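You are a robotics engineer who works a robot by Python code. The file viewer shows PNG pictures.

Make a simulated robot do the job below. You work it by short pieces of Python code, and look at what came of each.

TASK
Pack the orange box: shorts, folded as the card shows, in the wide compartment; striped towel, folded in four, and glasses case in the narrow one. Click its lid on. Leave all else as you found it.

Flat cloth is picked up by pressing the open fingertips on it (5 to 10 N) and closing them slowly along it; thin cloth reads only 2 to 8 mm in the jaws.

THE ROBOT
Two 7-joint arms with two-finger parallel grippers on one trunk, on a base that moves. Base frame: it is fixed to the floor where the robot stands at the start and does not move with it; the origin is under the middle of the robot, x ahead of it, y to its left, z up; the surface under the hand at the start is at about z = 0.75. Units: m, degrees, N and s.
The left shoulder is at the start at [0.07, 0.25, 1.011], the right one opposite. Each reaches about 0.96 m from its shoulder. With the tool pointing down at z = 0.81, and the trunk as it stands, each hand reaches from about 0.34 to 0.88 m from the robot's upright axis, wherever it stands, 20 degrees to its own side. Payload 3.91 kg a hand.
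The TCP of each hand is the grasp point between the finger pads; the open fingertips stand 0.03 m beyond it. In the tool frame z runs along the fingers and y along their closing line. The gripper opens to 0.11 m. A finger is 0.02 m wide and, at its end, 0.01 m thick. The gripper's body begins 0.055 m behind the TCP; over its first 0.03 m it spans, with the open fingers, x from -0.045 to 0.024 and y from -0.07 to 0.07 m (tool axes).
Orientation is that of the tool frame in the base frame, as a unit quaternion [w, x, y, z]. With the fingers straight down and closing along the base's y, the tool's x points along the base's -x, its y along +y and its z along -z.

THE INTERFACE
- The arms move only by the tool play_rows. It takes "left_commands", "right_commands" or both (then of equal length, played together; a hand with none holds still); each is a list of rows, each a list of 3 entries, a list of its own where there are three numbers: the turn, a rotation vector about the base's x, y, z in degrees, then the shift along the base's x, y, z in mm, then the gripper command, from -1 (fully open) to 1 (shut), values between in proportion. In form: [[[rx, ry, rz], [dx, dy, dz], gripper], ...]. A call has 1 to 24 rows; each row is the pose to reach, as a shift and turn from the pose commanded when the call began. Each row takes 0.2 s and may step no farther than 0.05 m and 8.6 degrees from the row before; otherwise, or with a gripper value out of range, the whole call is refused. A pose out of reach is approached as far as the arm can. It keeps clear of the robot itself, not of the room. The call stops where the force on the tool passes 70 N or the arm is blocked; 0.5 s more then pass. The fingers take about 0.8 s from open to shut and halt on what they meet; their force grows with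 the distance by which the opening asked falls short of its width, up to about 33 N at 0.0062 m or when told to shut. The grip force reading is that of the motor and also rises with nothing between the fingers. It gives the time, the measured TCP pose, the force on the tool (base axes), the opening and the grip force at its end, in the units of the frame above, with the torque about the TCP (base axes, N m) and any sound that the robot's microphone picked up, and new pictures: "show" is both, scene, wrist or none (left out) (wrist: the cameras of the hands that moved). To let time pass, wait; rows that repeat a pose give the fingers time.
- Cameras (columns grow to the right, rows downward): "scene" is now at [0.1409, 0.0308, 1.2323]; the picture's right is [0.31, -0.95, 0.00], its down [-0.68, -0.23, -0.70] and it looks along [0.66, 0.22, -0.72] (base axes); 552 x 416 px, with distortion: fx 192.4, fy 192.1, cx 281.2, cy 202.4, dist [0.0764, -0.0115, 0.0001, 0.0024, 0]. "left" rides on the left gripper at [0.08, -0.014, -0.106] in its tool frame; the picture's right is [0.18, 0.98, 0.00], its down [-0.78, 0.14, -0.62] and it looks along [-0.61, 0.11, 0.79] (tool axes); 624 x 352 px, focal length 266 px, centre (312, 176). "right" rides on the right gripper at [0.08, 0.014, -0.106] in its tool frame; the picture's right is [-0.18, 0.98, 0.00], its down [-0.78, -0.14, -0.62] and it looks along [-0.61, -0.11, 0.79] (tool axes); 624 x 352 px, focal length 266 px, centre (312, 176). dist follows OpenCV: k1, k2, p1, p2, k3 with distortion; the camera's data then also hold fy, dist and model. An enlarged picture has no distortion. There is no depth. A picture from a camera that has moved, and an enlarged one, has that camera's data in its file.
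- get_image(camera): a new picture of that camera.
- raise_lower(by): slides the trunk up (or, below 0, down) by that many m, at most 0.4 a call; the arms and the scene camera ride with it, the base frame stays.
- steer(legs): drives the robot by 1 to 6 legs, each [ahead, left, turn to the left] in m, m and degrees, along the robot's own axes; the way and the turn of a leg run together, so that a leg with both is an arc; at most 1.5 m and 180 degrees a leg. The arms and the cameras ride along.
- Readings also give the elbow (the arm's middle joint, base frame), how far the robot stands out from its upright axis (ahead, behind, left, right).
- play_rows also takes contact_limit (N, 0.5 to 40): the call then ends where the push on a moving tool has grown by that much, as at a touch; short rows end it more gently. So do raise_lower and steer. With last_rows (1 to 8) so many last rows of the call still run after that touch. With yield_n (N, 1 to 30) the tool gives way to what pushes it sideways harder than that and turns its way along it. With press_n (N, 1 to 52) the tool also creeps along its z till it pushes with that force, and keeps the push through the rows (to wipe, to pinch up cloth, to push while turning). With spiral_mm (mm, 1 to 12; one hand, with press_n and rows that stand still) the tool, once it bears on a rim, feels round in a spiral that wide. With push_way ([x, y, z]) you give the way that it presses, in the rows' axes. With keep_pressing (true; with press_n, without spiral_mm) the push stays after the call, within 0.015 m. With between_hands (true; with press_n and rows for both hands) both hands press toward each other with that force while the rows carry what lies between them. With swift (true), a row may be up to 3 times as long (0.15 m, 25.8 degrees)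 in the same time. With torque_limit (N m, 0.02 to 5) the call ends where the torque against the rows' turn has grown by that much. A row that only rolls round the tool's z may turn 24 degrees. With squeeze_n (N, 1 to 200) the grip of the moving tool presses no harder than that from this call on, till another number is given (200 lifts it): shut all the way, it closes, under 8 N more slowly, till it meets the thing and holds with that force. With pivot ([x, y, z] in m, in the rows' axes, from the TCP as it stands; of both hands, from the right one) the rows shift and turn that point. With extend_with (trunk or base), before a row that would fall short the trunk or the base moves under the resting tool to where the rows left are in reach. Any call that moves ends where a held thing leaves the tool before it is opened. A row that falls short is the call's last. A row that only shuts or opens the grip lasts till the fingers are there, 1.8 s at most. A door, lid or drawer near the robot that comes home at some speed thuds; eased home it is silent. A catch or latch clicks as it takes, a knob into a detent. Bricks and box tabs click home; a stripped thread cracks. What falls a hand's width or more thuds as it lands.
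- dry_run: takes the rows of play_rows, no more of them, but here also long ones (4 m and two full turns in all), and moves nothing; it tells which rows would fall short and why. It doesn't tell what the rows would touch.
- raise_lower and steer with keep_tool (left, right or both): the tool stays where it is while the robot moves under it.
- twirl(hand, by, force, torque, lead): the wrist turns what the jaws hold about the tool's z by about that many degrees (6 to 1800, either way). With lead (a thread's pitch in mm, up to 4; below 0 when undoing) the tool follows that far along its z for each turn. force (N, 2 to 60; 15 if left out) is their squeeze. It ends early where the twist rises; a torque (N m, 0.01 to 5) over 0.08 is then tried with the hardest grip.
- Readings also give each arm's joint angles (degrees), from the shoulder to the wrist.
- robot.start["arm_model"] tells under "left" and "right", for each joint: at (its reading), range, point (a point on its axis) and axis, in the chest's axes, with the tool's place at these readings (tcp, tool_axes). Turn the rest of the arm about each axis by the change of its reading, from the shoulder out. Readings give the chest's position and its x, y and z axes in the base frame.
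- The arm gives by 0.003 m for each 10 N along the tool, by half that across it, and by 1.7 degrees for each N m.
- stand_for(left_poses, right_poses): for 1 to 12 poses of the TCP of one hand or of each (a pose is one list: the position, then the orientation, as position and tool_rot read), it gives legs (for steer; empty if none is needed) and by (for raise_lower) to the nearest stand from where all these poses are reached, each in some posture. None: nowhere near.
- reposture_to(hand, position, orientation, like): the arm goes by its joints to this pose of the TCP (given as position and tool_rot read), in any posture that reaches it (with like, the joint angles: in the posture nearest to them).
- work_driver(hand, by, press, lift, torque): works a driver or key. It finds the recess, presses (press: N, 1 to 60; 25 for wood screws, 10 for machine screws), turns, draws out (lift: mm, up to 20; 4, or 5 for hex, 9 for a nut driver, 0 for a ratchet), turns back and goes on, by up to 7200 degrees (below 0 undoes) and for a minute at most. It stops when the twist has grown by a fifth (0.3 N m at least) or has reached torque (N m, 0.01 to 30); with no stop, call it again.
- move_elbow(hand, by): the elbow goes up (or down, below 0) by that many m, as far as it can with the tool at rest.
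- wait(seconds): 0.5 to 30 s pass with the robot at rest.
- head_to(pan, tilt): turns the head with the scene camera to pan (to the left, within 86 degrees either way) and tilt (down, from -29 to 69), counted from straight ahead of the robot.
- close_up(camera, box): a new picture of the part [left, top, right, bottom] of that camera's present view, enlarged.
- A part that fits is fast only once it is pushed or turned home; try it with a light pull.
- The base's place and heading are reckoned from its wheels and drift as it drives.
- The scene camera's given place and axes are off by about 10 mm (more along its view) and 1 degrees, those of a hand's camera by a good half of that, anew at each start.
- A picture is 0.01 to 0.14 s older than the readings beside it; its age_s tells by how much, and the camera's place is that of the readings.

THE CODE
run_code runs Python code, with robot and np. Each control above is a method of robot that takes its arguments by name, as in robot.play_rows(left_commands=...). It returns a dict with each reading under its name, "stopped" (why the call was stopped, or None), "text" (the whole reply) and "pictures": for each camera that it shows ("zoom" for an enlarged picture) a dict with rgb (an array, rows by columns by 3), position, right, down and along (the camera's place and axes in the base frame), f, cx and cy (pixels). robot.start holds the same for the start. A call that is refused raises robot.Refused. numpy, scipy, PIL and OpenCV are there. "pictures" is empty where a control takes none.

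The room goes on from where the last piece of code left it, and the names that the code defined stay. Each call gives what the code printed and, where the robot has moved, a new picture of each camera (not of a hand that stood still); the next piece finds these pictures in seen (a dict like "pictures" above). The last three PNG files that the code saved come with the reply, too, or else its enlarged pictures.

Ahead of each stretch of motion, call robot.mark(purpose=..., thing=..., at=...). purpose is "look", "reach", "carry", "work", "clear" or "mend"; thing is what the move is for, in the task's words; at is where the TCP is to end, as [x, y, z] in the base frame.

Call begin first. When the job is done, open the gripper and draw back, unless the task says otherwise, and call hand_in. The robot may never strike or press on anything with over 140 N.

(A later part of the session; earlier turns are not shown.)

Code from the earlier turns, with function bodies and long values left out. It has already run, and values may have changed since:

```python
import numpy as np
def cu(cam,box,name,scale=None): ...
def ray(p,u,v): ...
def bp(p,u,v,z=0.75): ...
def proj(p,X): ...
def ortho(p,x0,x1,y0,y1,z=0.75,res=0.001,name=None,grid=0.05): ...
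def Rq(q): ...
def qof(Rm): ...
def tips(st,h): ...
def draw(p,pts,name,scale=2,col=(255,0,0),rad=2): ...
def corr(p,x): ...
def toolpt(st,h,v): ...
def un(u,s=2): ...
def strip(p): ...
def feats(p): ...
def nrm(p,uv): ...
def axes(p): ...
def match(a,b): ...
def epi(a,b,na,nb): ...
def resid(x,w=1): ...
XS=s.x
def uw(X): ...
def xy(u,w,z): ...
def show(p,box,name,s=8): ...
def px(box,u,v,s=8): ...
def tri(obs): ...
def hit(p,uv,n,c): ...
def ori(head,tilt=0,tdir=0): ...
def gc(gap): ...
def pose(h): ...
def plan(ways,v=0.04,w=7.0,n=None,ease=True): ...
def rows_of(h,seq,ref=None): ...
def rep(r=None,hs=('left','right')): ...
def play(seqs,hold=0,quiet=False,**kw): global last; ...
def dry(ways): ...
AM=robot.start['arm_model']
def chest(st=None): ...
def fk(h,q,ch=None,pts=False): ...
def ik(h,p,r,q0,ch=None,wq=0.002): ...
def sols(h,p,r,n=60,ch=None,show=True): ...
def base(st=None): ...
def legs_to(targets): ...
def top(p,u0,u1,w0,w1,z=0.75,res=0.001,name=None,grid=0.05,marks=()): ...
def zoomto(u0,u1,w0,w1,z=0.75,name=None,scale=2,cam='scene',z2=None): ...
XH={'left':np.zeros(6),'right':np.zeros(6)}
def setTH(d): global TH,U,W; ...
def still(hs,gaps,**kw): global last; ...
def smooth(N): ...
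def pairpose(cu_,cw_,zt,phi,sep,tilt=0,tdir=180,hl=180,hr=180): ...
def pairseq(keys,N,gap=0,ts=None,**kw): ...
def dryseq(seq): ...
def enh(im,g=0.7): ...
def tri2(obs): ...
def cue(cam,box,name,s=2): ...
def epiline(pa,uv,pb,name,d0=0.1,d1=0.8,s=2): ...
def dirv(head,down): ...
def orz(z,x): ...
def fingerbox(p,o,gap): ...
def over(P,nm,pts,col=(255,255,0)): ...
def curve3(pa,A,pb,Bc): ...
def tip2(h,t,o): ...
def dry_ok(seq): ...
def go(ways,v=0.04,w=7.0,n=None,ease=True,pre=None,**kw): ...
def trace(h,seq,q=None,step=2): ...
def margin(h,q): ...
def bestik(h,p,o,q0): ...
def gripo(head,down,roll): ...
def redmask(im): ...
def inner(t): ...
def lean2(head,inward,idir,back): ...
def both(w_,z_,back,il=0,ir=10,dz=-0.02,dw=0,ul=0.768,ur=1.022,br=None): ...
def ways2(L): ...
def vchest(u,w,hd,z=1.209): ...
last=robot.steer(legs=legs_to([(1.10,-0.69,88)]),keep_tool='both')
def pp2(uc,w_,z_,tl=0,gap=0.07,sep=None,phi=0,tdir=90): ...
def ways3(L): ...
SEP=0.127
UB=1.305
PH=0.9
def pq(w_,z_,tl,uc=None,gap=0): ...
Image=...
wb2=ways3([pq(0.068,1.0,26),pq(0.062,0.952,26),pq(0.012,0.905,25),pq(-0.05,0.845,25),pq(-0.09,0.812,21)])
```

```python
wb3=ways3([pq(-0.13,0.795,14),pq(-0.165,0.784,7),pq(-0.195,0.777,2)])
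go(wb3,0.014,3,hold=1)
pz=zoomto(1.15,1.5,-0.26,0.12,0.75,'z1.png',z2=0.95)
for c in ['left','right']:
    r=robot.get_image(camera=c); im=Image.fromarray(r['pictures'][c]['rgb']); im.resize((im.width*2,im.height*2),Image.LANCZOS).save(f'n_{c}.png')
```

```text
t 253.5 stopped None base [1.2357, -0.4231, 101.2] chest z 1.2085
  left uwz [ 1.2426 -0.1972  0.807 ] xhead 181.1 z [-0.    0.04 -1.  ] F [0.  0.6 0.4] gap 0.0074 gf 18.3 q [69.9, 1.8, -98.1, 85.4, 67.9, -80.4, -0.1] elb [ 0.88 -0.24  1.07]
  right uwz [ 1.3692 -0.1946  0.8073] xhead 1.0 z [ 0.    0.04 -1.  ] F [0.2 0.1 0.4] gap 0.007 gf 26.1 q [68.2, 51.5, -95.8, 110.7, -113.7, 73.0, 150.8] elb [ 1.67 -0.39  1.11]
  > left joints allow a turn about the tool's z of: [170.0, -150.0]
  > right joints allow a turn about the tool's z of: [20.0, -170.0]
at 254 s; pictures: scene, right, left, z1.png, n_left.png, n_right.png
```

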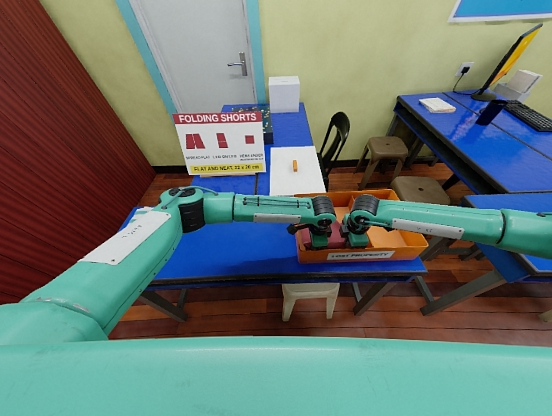

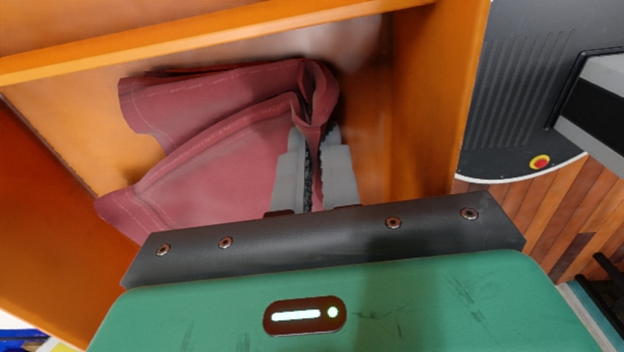

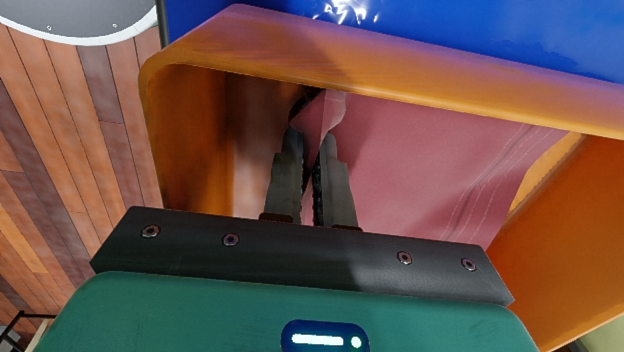

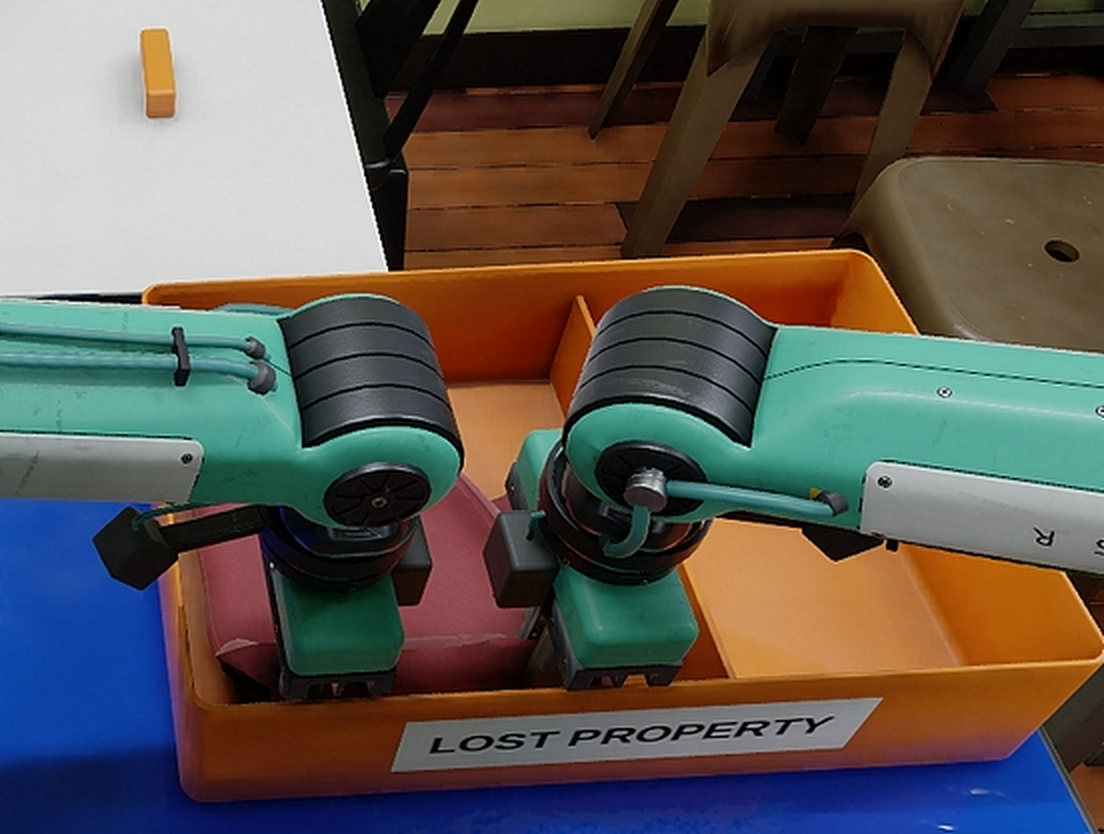

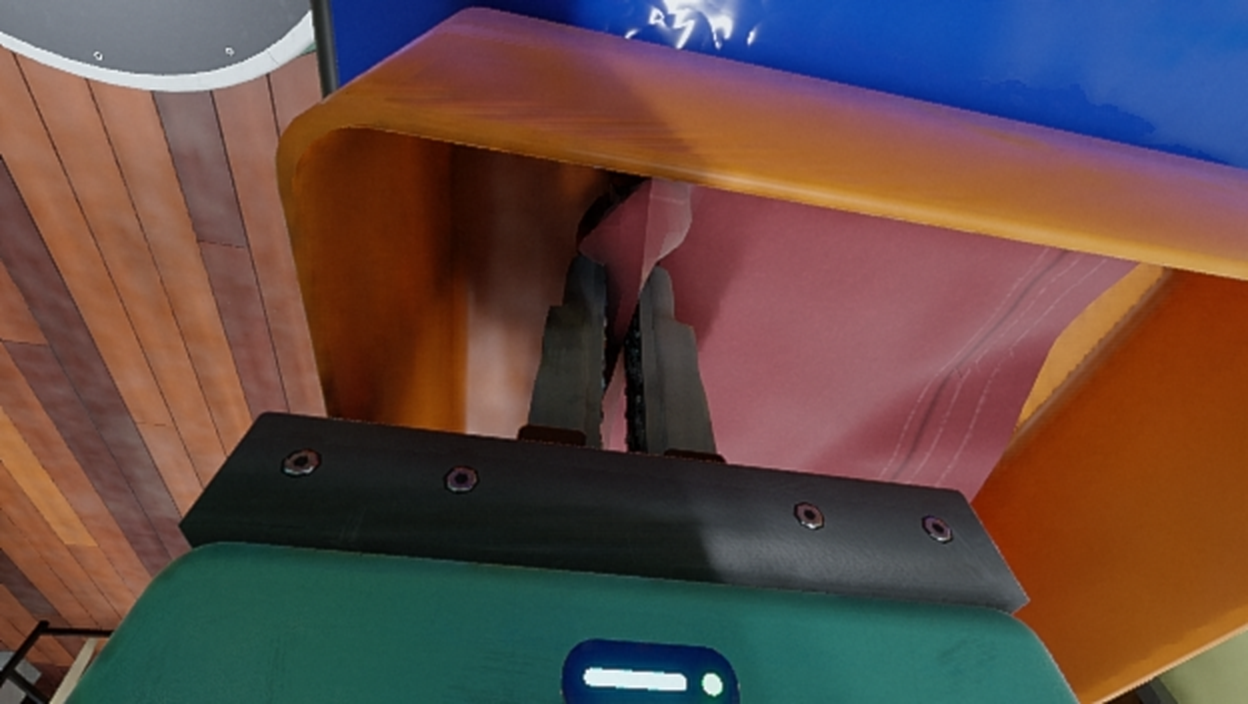

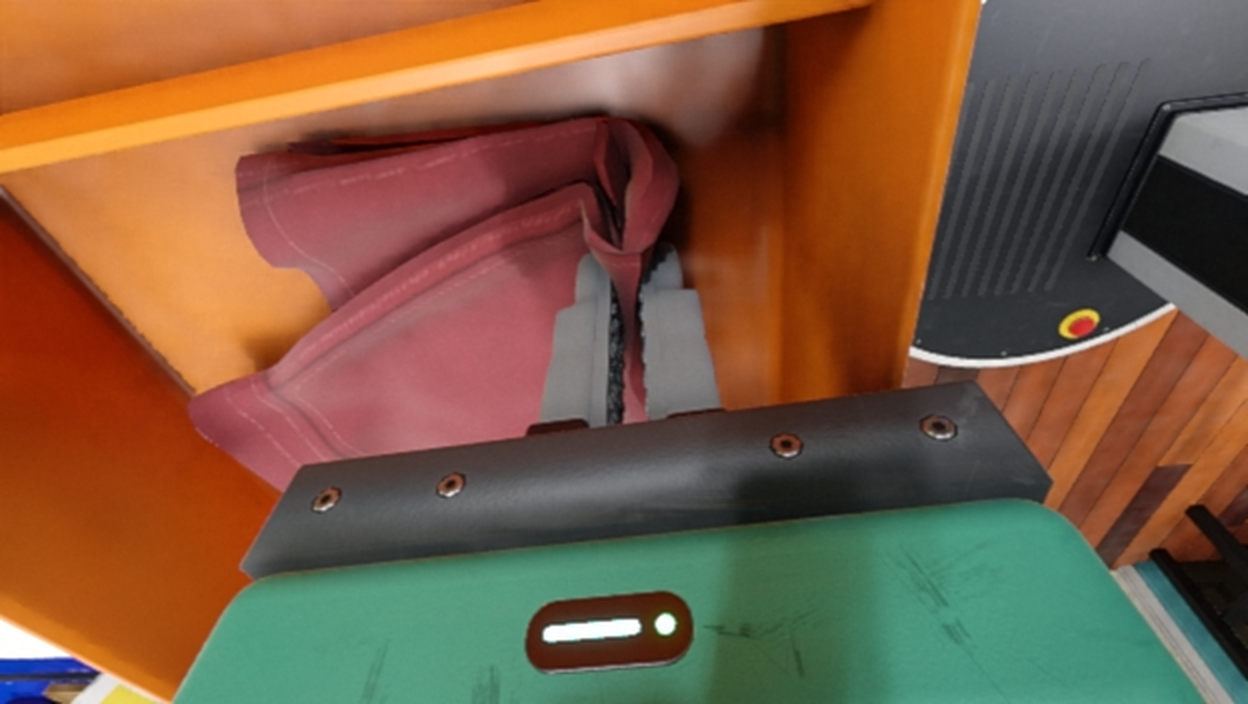

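```python
robot.mark(purpose='clear',thing='shorts',at=[float(x) for x in xy(1.305,-0.22,1.0)])
pre={h:[(pose(h)[0],pose(h)[1],g) for g in (0.012,0.02,0.026)] for h in ('left','right')}
L=[pq(-0.199,0.790,2,gap=0.028),pq(-0.205,0.812,2,gap=0.028),pq(-0.205,0.86,2,gap=0.028)]
wy=ways3(L)
oL=ori(181,0,90); oR=ori(1,0,90)
wy['left']+= [(xy(1.19,-0.215,0.96),oL,0.04),(xy(1.08,-0.23,1.02),oL,0.06)]
wy['right']+=[(xy(1.41,-0.215,0.96),oR,0.04),(xy(1.49,-0.23,1.02),oR,0.06)]
go(wy,0.022,5,pre=pre)
pz=zoomto(1.16,1.47,-0.26,0.04,0.75,'z1.png',z2=0.86)
top(pz,1.15,1.47,-0.27,0.05,0.765,0.0004,'z2.png')
```

```text
t 272.4 stopped None base [1.2357, -0.4231, 101.2] chest z 1.2081
  left uwz [ 1.0808 -0.2299  1.02  ] xhead 181.1 z [-0. -0. -1.] F [0.1 0.4 0.1] gap 0.0599 gf 0.1 q [84.3, 26.5, -83.3, 117.0, 87.3, -96.0, 3.0] elb [ 0.71 -0.24  1.17]
  right uwz [ 1.4907 -0.2289  1.0193] xhead 1.1 z [-0.01  0.   -1.  ] F [ 0.2  0.1 -0.4] gap 0.0588 gf 0.0 q [86.1, 73.3, -85.0, 120.9, -90.2, 91.4, 134.6] elb [ 1.74 -0.51  1.2 ]
  > left joints allow a turn about the tool's z of: [170.0, -170.0]
  > right joints allow a turn about the tool's z of: [30.0, -300.0]
at 272 s; pictures: scene, right, left, z1.png, z2.png
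```

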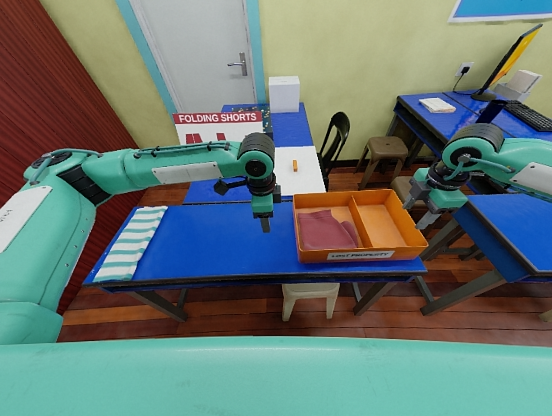

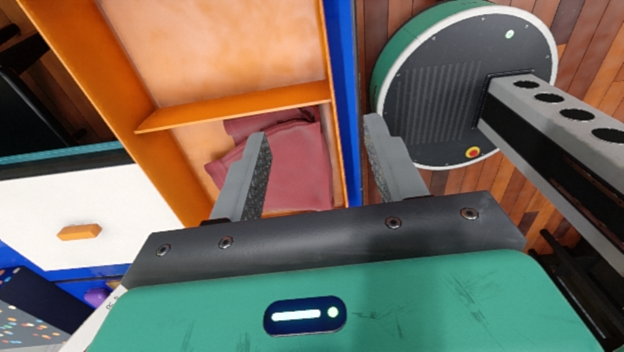

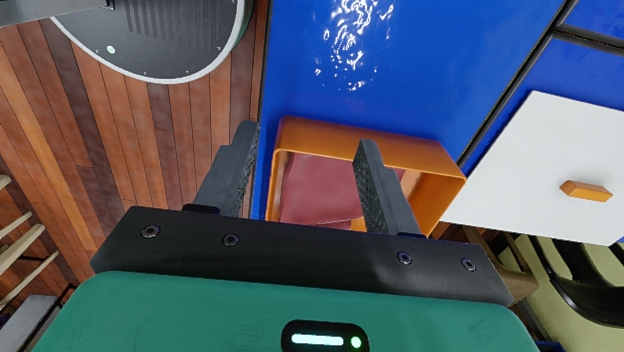

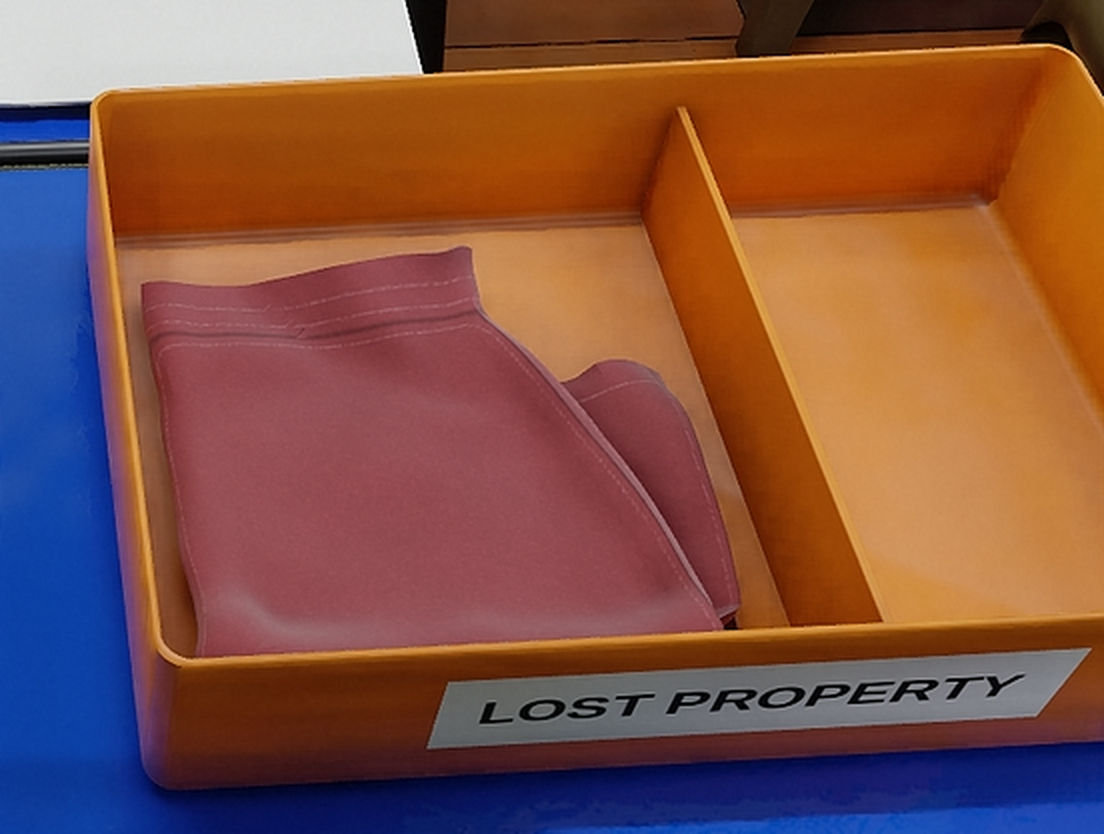

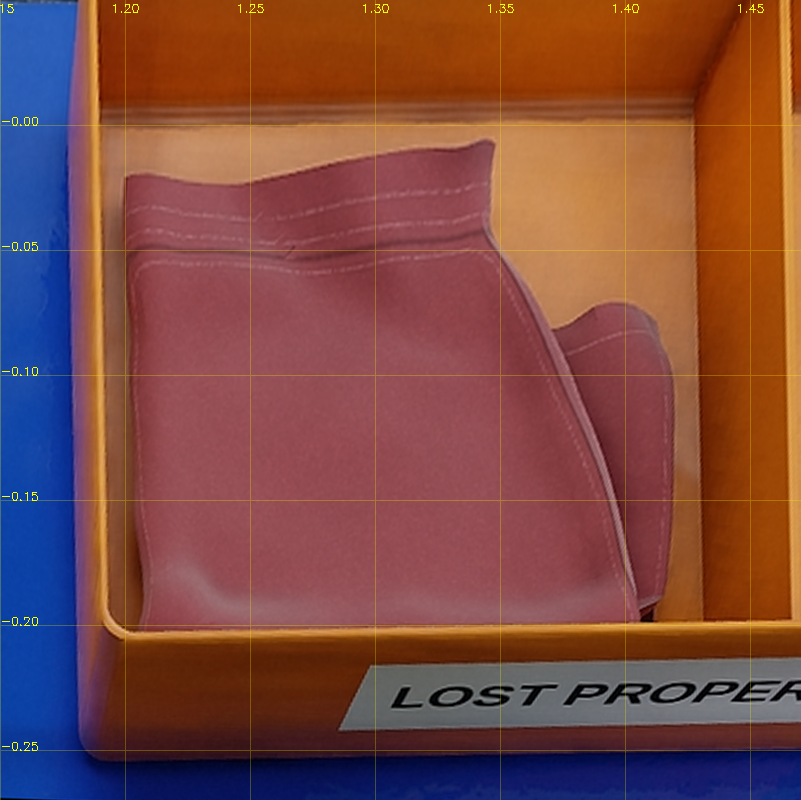

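```python
pr=cue('right',[180,80,370,230],'z1.png',1.5)
pl=cue('left',[260,120,430,240],'z2.png',1.5)
top(pr,1.15,1.47,-0.27,0.05,0.768,0.0004,'z3.png')
print(last['text'])
```

```text
time_s: 272.4
left_position: [1.1048, 0.0191, 1.02]
left_tool_rot: [-0.001, -0.123, 0.992, -0.002]
left_ft_force: [0.0, 0.4, 0.1]
left_ft_torque: [-0.04, -0.02, 0.0]
left_finger_gap: 0.0599
left_finger_force: 0.1
left_joint angles: [84.3, 26.5, -83.3, 117.0, 87.3, -96.0, 3.0]
left_elbow: [0.7471, -0.0748, 1.1739]
right_position: [1.504, 0.1123, 1.0193]
right_tool_rot: [0.0, 0.992, 0.123, -0.003]
right_ft_force: [0.2, 0.1, -0.4]
right_ft_torque: [-0.01, 0.03, -0.01]
right_finger_gap: 0.0588
right_finger_force: 0.0
right_joint angles: [86.1, 73.3, -85.0, 120.9, -90.2, 91.4, 134.6]
right_elbow: [1.8108, -0.1009, 1.2009]
left joints allow a turn about the tool's z of: [170.0, -170.0]
right joints allow a turn about the tool's z of: [30.0, -300.0]
trunk travel left (down, up): [-0.644, 0.296]
robot x, y, heading: [1.2357, -0.4231, 101.2]
stands out: [0.53, 0.29, 0.48, 0.7]
chest position: [1.2351, -0.4181, 1.2081]
chest axes: [[-0.1945, 0.9809, -0.0035], [-0.9809, -0.1945, 0.0012], [0.0005, 0.0037, 1.0]]
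head pan, tilt: [0.0, 48.1]
at 272 s; pictures: z1.png, z2.png, z3.png
```

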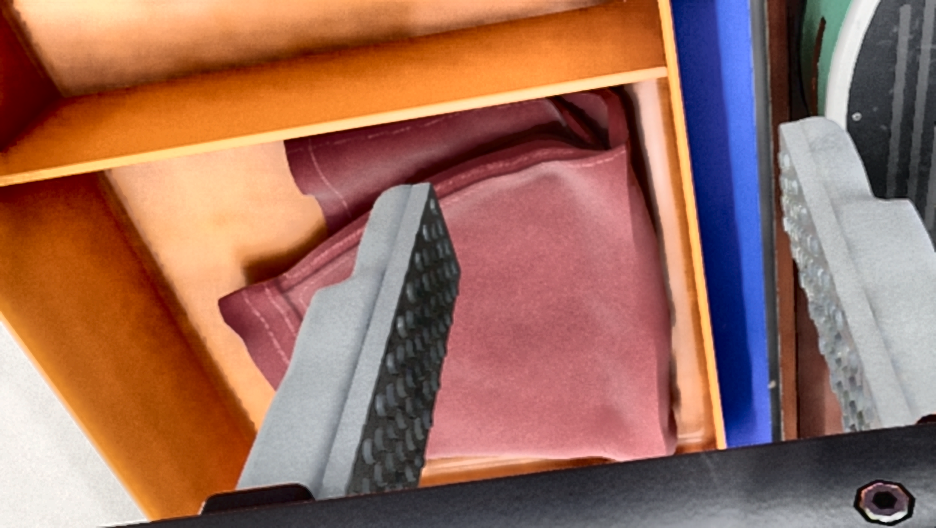

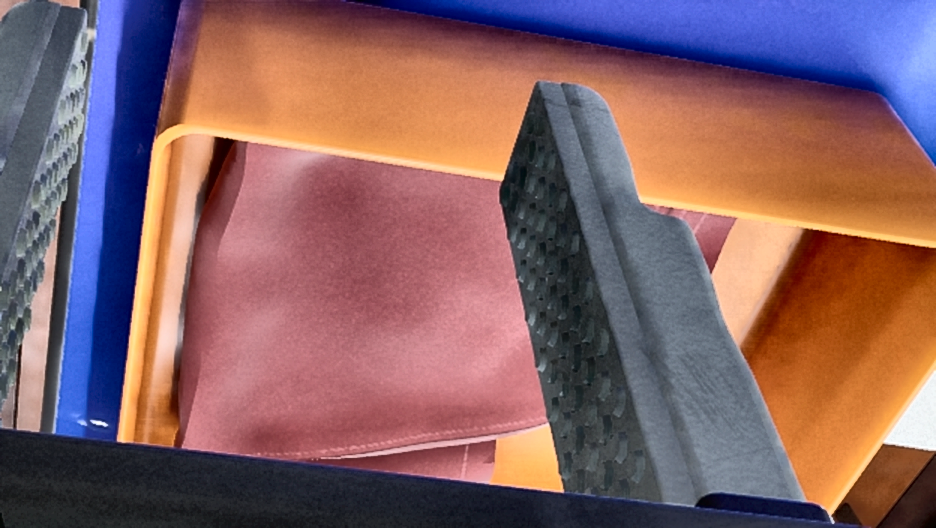

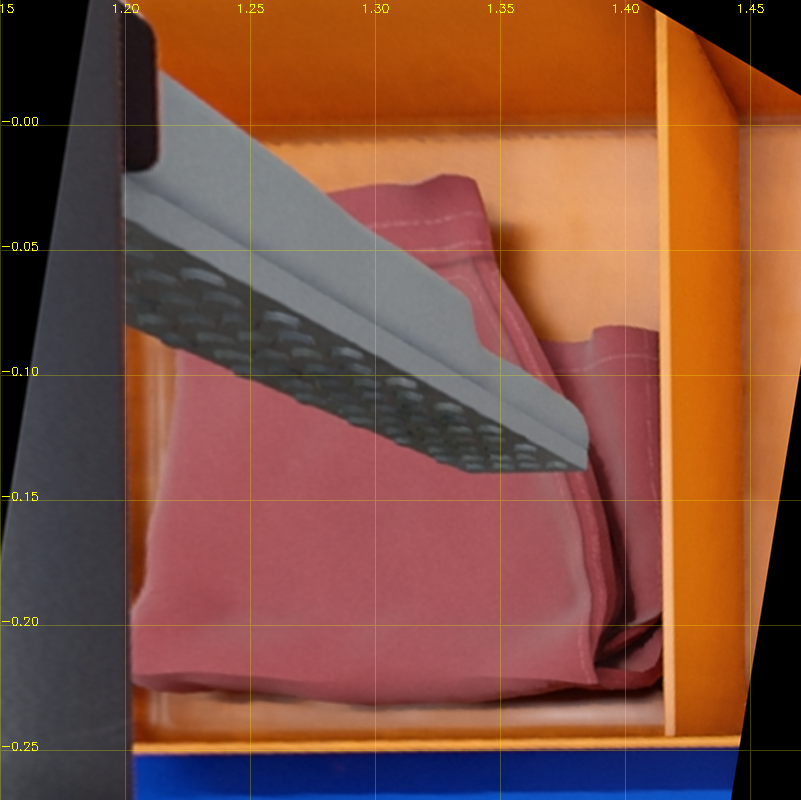

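```python
def s_(x,y,s): return ((x+.5)/s-.5,(y+.5)/s-.5)
print('ridge right corner',tri2([(pr,s_(627,146,1.5)),(pl,s_(182,447,1.5))]))
print('waist right corner',tri2([(pr,s_(220,298,1.5)),(pz,s_(470,247,2))]))
pr2=cue('right',[290,95,340,140],'z1.png',1.5)
pl2=cue('left',[270,145,320,230],'z2.png',1.5)
```

```text
ridge right corner (array([ 1.3911, -0.2264,  0.7747]), array([0.0019, 0.0019]))
waist right corner (array([ 1.3435, -0.0232,  0.7774]), array([0.0051, 0.0051]))
at 272 s; pictures: z1.png, z2.png
```

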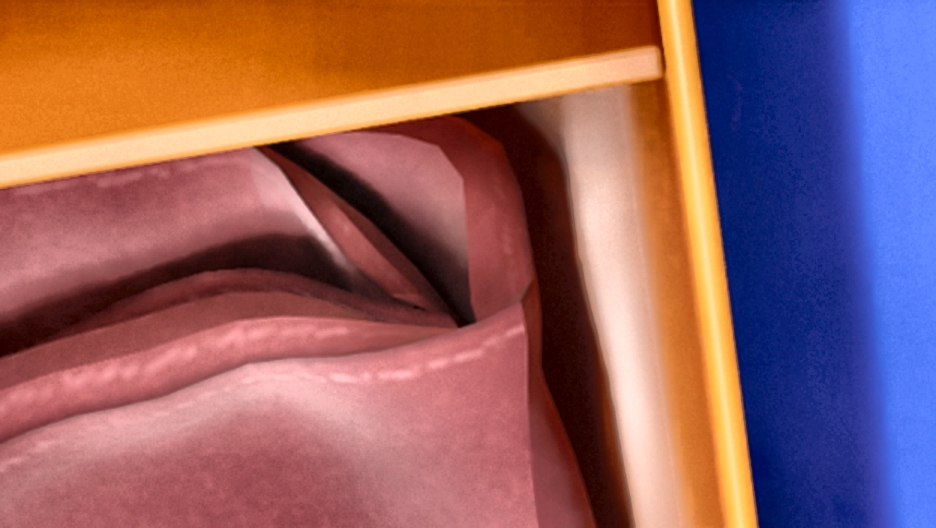

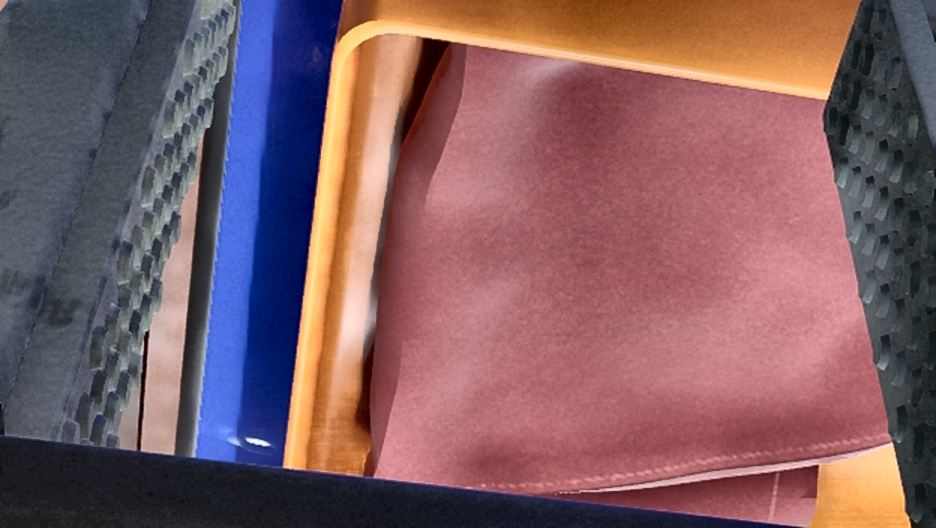

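```python
p0=robot.start['pictures']['scene']
im=Image.fromarray(p0['rgb']); im.resize((im.width*2,im.height*2),Image.LANCZOS).save('z1.png')
p0c=corr(p0,XS)
top(p0c,-0.5,1.3,-0.7,1.1,0.0,0.002,'z2.png',grid=0.1)
prr=cue('right',[40,260,160,330],'z3.png',1.5)
import os; print(sorted(os.listdir('.')))
```

```text
['.link', '.mark', '.new', '.shown', 'a.png', 'b.png', 'c.png', 'n_left.png', 'n_right.png', 'n_scene.png', 'now.json', 'pics', 'printed.txt', 'z1.png', 'z2.png', 'z3.png']
at 272 s; pictures: z1.png, z2.png, z3.png
```

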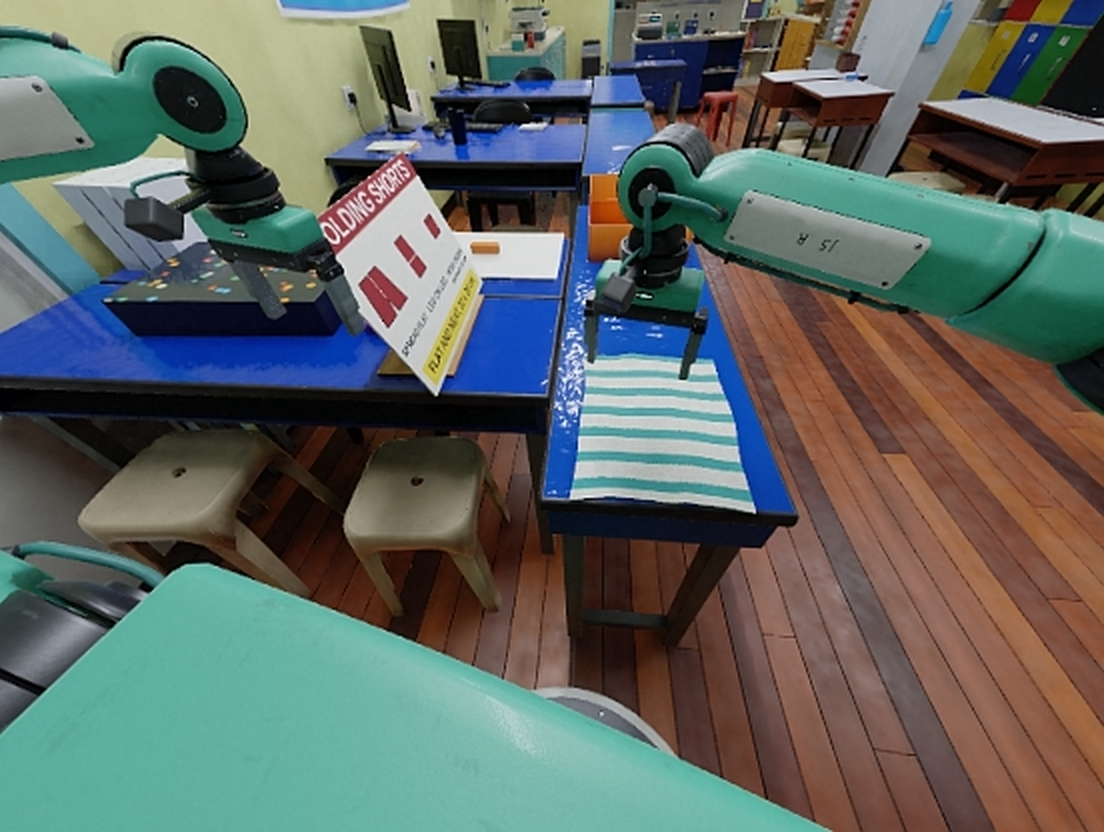

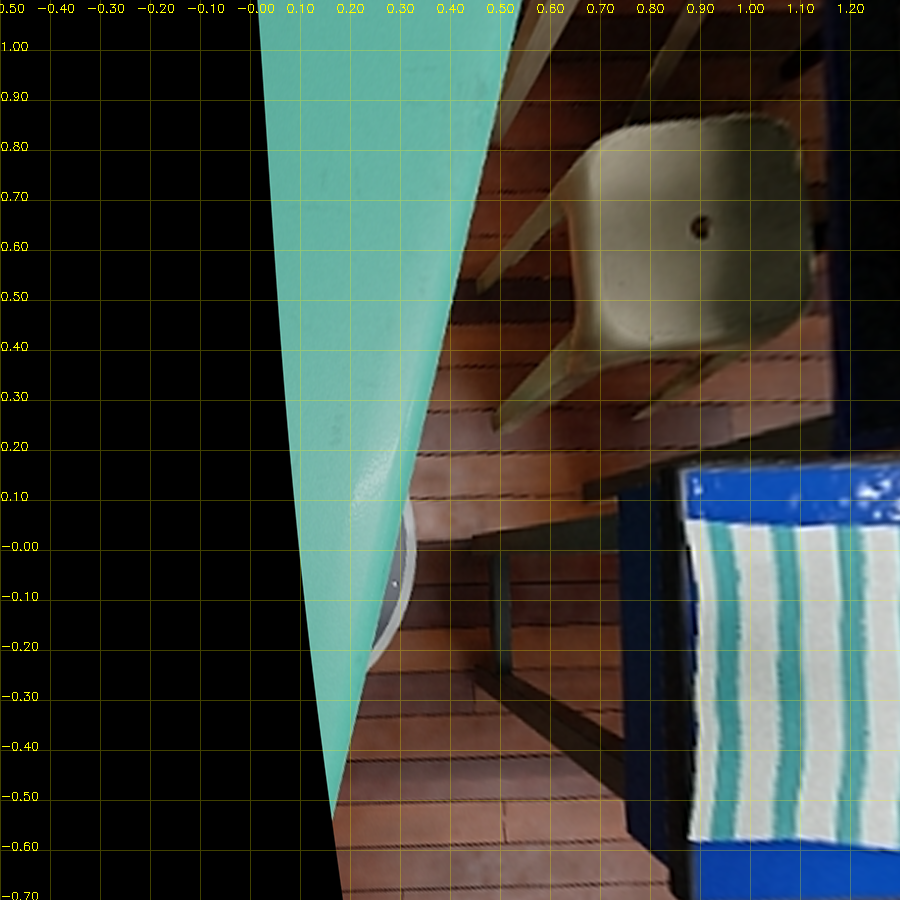

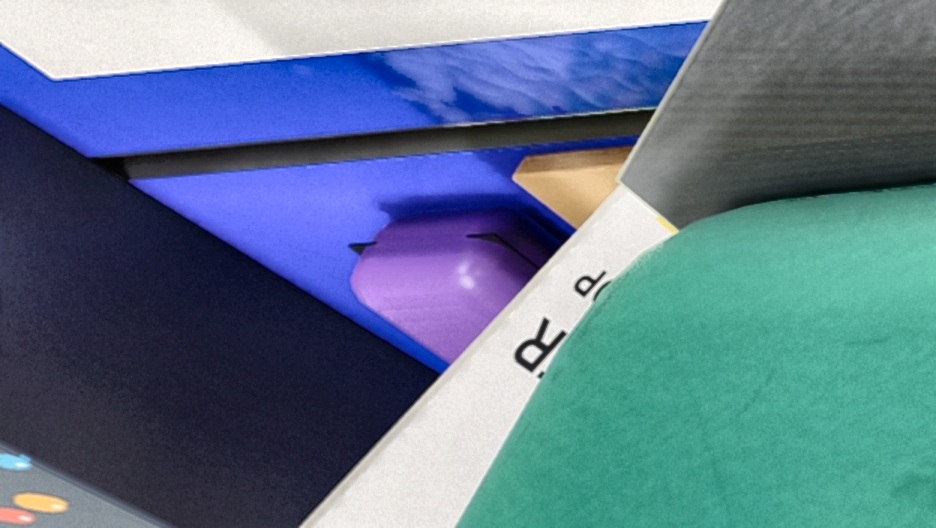

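```python
def B(p,x,y,z,s=1.5): return uw(bp(p,*s_(x,y,s),z)).round(3)
print('case end', B(prr,372,238,0.76),B(prr,480,208,0.755),B(prr,520,212,0.755),B(prr,350,285,0.785),B(prr,440,355,0.785))
print('stand', B(prr,525,155,0.751),B(prr,513,177,0.763),B(prr,580,232,0.763))
print('gamebox', B(prr,130,180,0.751),B(prr,440,372,0.751),B(prr,0,108,0.751))
print('lid corner',B(prr,52,78,0.757))
pl0=corr(robot.start['pictures']['left'],XH['left'])
im=Image.fromarray(pl0['rgb']); im.resize((im.width*2,im.height*2),Image.LANCZOS).save('z1.png')
top(p0c,0.5,1.2,0.1,0.9,0.751,0.001,'z2.png')
print(AM['left']['range'],AM['right']['range'])
print(robot.start['left_joint angles'],robot.start['right_joint angles'],robot.start['stands out'])
```

```text
case end [0.988 0.462 0.76 ] [0.993 0.42  0.755] [0.988 0.408 0.755] [1.001 0.442 0.785] [0.951 0.445 0.785]
stand [1.016 0.389 0.751] [1.022 0.382 0.763] [0.985 0.381 0.763]
gamebox [1.023 0.536 0.751] [0.876 0.522 0.751] [1.071 0.546 0.751]
lid corner [1.092 0.502 0.757]
[[-66.0, 170.0], [-23.0, 147.0], [-147.0, 147.0], [2.0, 144.0], [-164.0, 164.0], [-115.0, 115.0], [-172.0, 172.0]] [[-66.0, 170.0], [-23.0, 147.0], [-147.0, 147.0], [2.0, 144.0], [-164.0, 164.0], [-115.0, 115.0], [-172.0, 172.0]]
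[-3.8, 112.9, 17.1, 115.7, 116.3, -91.1, 30.1] [97.9, 11.0, -81.7, 91.3, -82.1, 99.8, -98.3] [0.58, 0.29, 0.7, 0.37]
at 272 s; pictures: z1.png, z2.png
```

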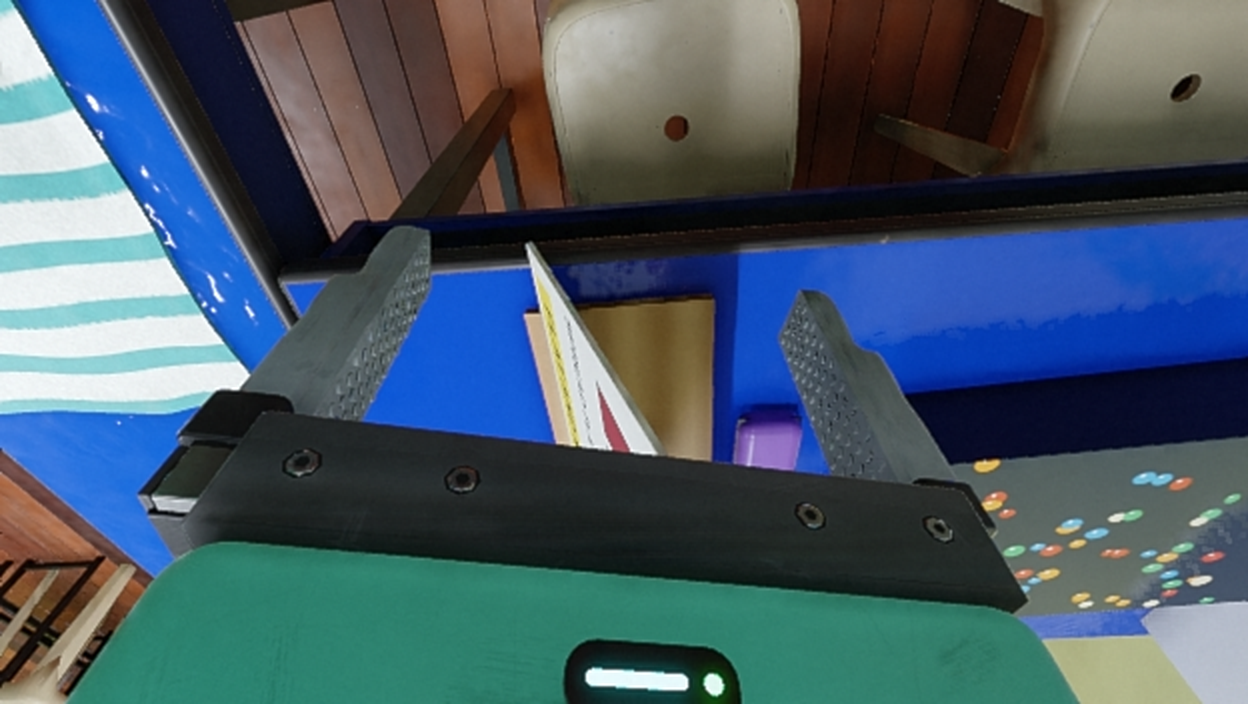

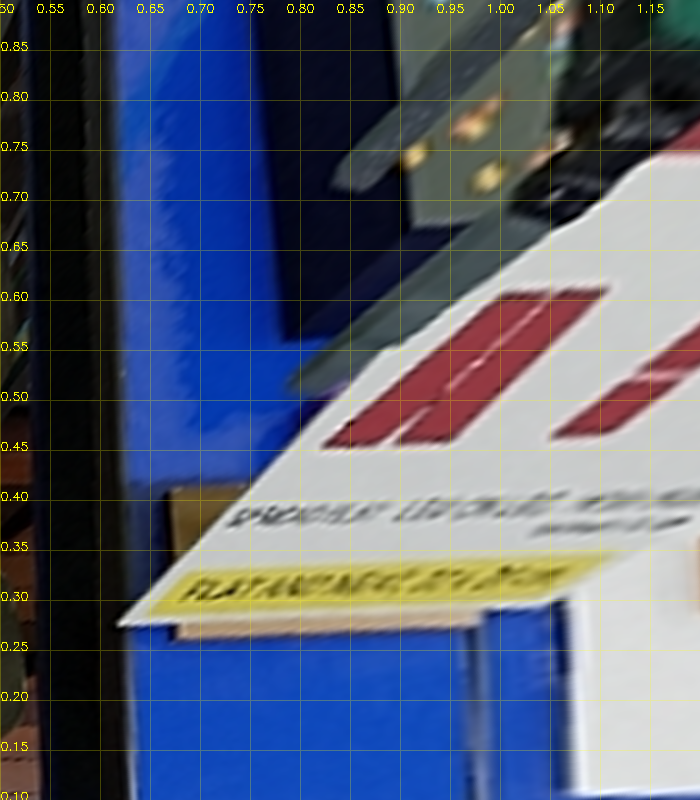

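```python
def relp(a,l,z,st=None):
    u,w,h=base(st); t=np.radians(h); return xy(u+a*np.cos(t)-l*np.sin(t),w+a*np.sin(t)+l*np.cos(t),z)
hd=base()[2]
wr={'left':[(relp(0.42,0.33,1.15),ori(hd+180),0.085)],'right':[(relp(0.42,-0.36,1.0),ori(hd),0.06)]}
s=plan(wr,0.035,7); print(dry_ok(s),len(s['left']))
trace('left',s['left'],step=3); trace('right',s['right'],step=3)
```

```text
True 14
    0 [ 84.  28. -83. 118.  88. -96.   5.] 0.0 [ 0.7  -0.25  1.18]
    3 [ 86.  39. -80. 124.  92. -98.  22.] 0.0 [ 0.64 -0.28  1.19]
    6 [  89.   50.  -77.  127.   97. -100.   36.] 0.0 [ 0.58 -0.33  1.21]
    9 [  92.   61.  -75.  128.  102. -103.   48.] 0.0 [ 0.53 -0.39  1.22]
    12 [  95.   70.  -73.  127.  105. -106.   57.] 0.0 [ 0.5  -0.45  1.23]
    13 [  95.   71.  -73.  127.  105. -106.   58.] 0.0 [ 0.5  -0.45  1.23]
    0 [ 86.  73. -85. 121. -90.  91. 131.] 0.0 [ 1.74 -0.5   1.2 ]
    3 [ 86.  74. -85. 123. -91.  91. 112.] 0.0 [ 1.75 -0.51  1.2 ]
    6 [ 85.  75. -86. 125. -91.  90.  92.] 0.0 [ 1.75 -0.52  1.2 ]
    9 [ 85.  77. -86. 127. -92.  90.  72.] 0.0 [ 1.75 -0.53  1.2 ]
    12 [ 84.  78. -87. 129. -93.  89.  54.] 0.0 [ 1.75 -0.53  1.2 ]
    13 [ 84.  78. -87. 130. -93.  89.  52.] 0.0 [ 1.75 -0.53  1.2 ]
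at 272 s; pictures: scene
```

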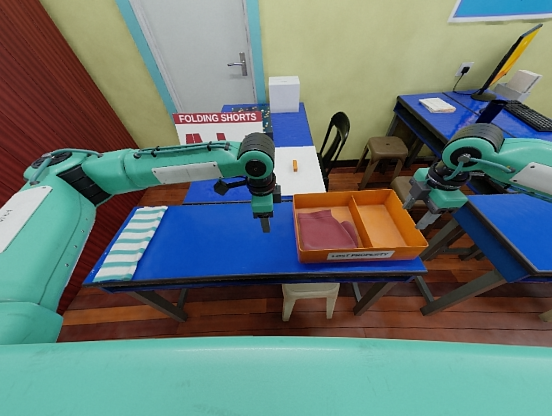

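```python
robot.mark(purpose='reach',thing='glasses case and striped towel',at=[float(x) for x in xy(0.91,0.44,0.79)])
go(wr,0.035,7)
ps=corr(robot.get_image(camera='scene')['pictures']['scene'],XS)
top(ps,-0.6,2.4,-1.0,1.8,0.0,0.003,'z1.png',grid=0.2)
```

```text
t 275.8 stopped None base [1.2358, -0.4231, 101.2] chest z 1.2104
  left uwz [ 0.7909 -0.2595  1.15  ] xhead 268.1 z [-0.    0.01 -1.  ] F [ 0.2  0.4 -0.1] gap 0.0858 gf 0.0 q [94.8, 71.0, -71.9, 127.4, 105.0, -106.7, 58.7] elb [ 0.49 -0.45  1.23]
  right uwz [ 1.4812 -0.2822  0.9997] xhead 88.1 z [ 0.  0. -1.] F [ 0.4 -0.1 -0.1] gap 0.0588 gf 0.1 q [82.0, 78.2, -84.7, 130.0, -93.2, 89.0, 51.8] elb [ 1.75 -0.54  1.2 ]
  > left joints allow a turn about the tool's z of: [230.0, -110.0]
  > right joints allow a turn about the tool's z of: [120.0, -220.0]
at 276 s; pictures: scene, right, left, z1.png
```

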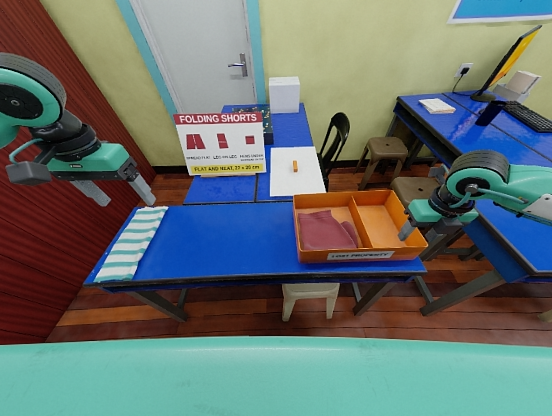

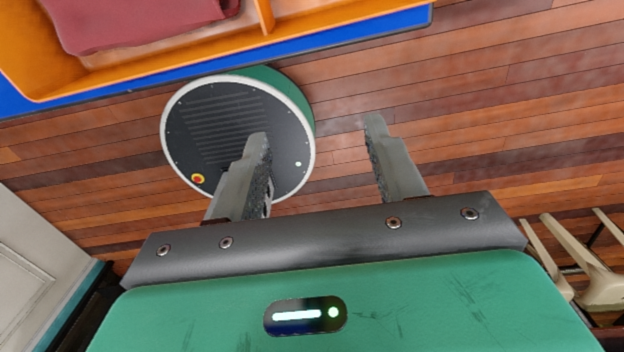

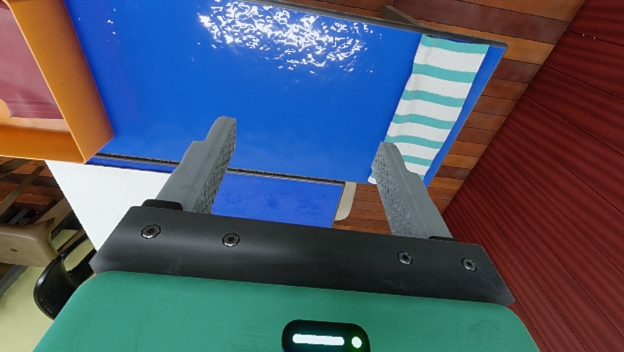

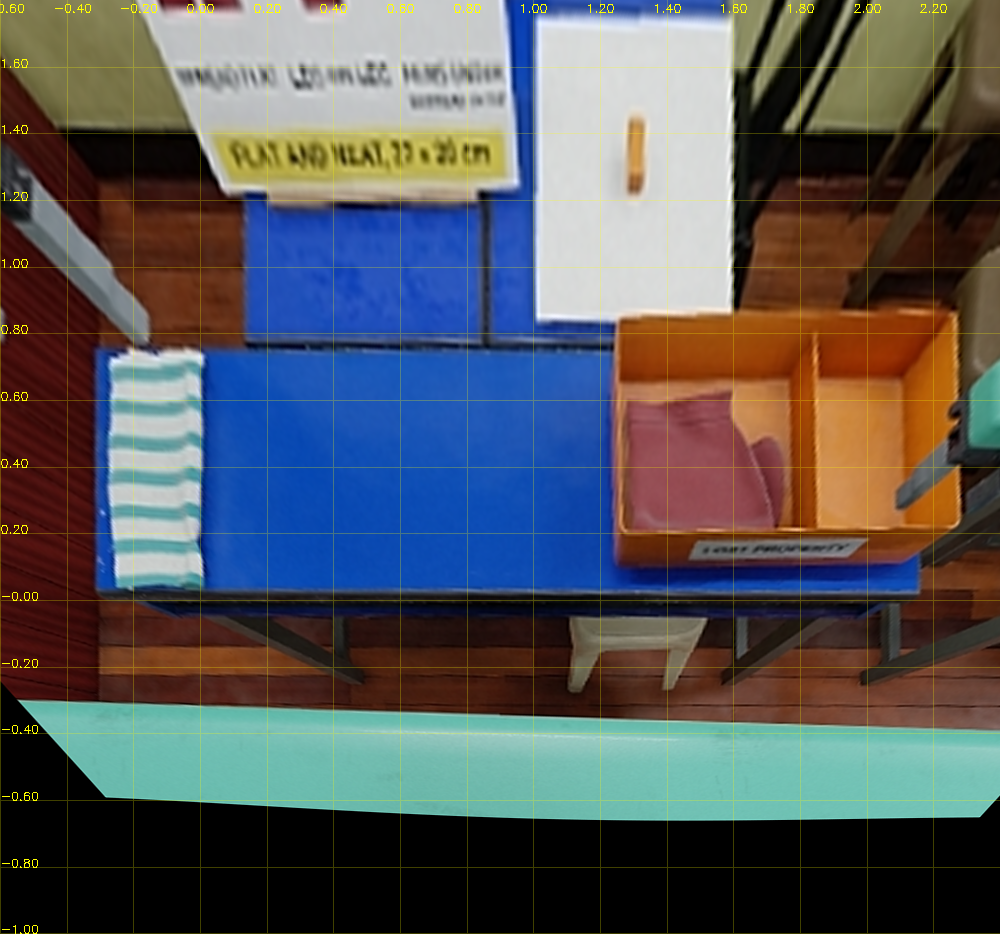

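```python
pzt=zoomto(0.43,0.63,-0.3,0.09,0.75,None)
top(pzt,0.42,0.66,-0.31,0.10,0.757,0.0005,'z1.png')
lg=legs_to([(0.68,-0.69,None),(0.10,-0.50,0.0)]); print(lg)
robot.mark(purpose='reach',thing='glasses case and striped towel',at=[float(x) for x in xy(0.91,0.44,0.79)])
last=robot.steer(legs=lg); rep(); print(base())
ps=corr(robot.get_image(camera='scene')['pictures']['scene'],XS)
top(ps,0.3,1.7,-0.5,0.7,0.751,0.0013,'z2.png',grid=0.1)
top(ps,-0.2,1.2,-0.6,0.8,0.0,0.0016,'z3.png',grid=0.1)
```

```text
[[-0.0132, 0.4287, 0.0], [-0.3144, 0.5973, -88.2]]
t 282.3 stopped None base [0.2319, -0.4566, 15.0] chest z 1.2104
  left uwz [ 0.5304 -0.1522  1.1499] xhead 181.8 z [ 0.  0. -1.] F [0.3 0.  0. ] gap 0.0858 gf 0.1 q [94.8, 71.0, -71.9, 127.5, 105.0, -106.7, 58.6] elb [0.32 0.13 1.23]
  right uwz [ 0.5536 -0.8421  0.9998] xhead 1.8 z [ 0. -0. -1.] F [ 0.1 -0.3  0. ] gap 0.0588 gf 0.0 q [82.0, 78.2, -84.7, 130.0, -93.2, 89.0, 51.8] elb [ 0.31 -1.13  1.2 ]
  > cut short: leg 2
(np.float64(0.12324376661028727), np.float64(-0.4970635210832807), np.float64(2.0))
at 282 s; pictures: scene, right, left, z1.png, z2.png, z3.png
```

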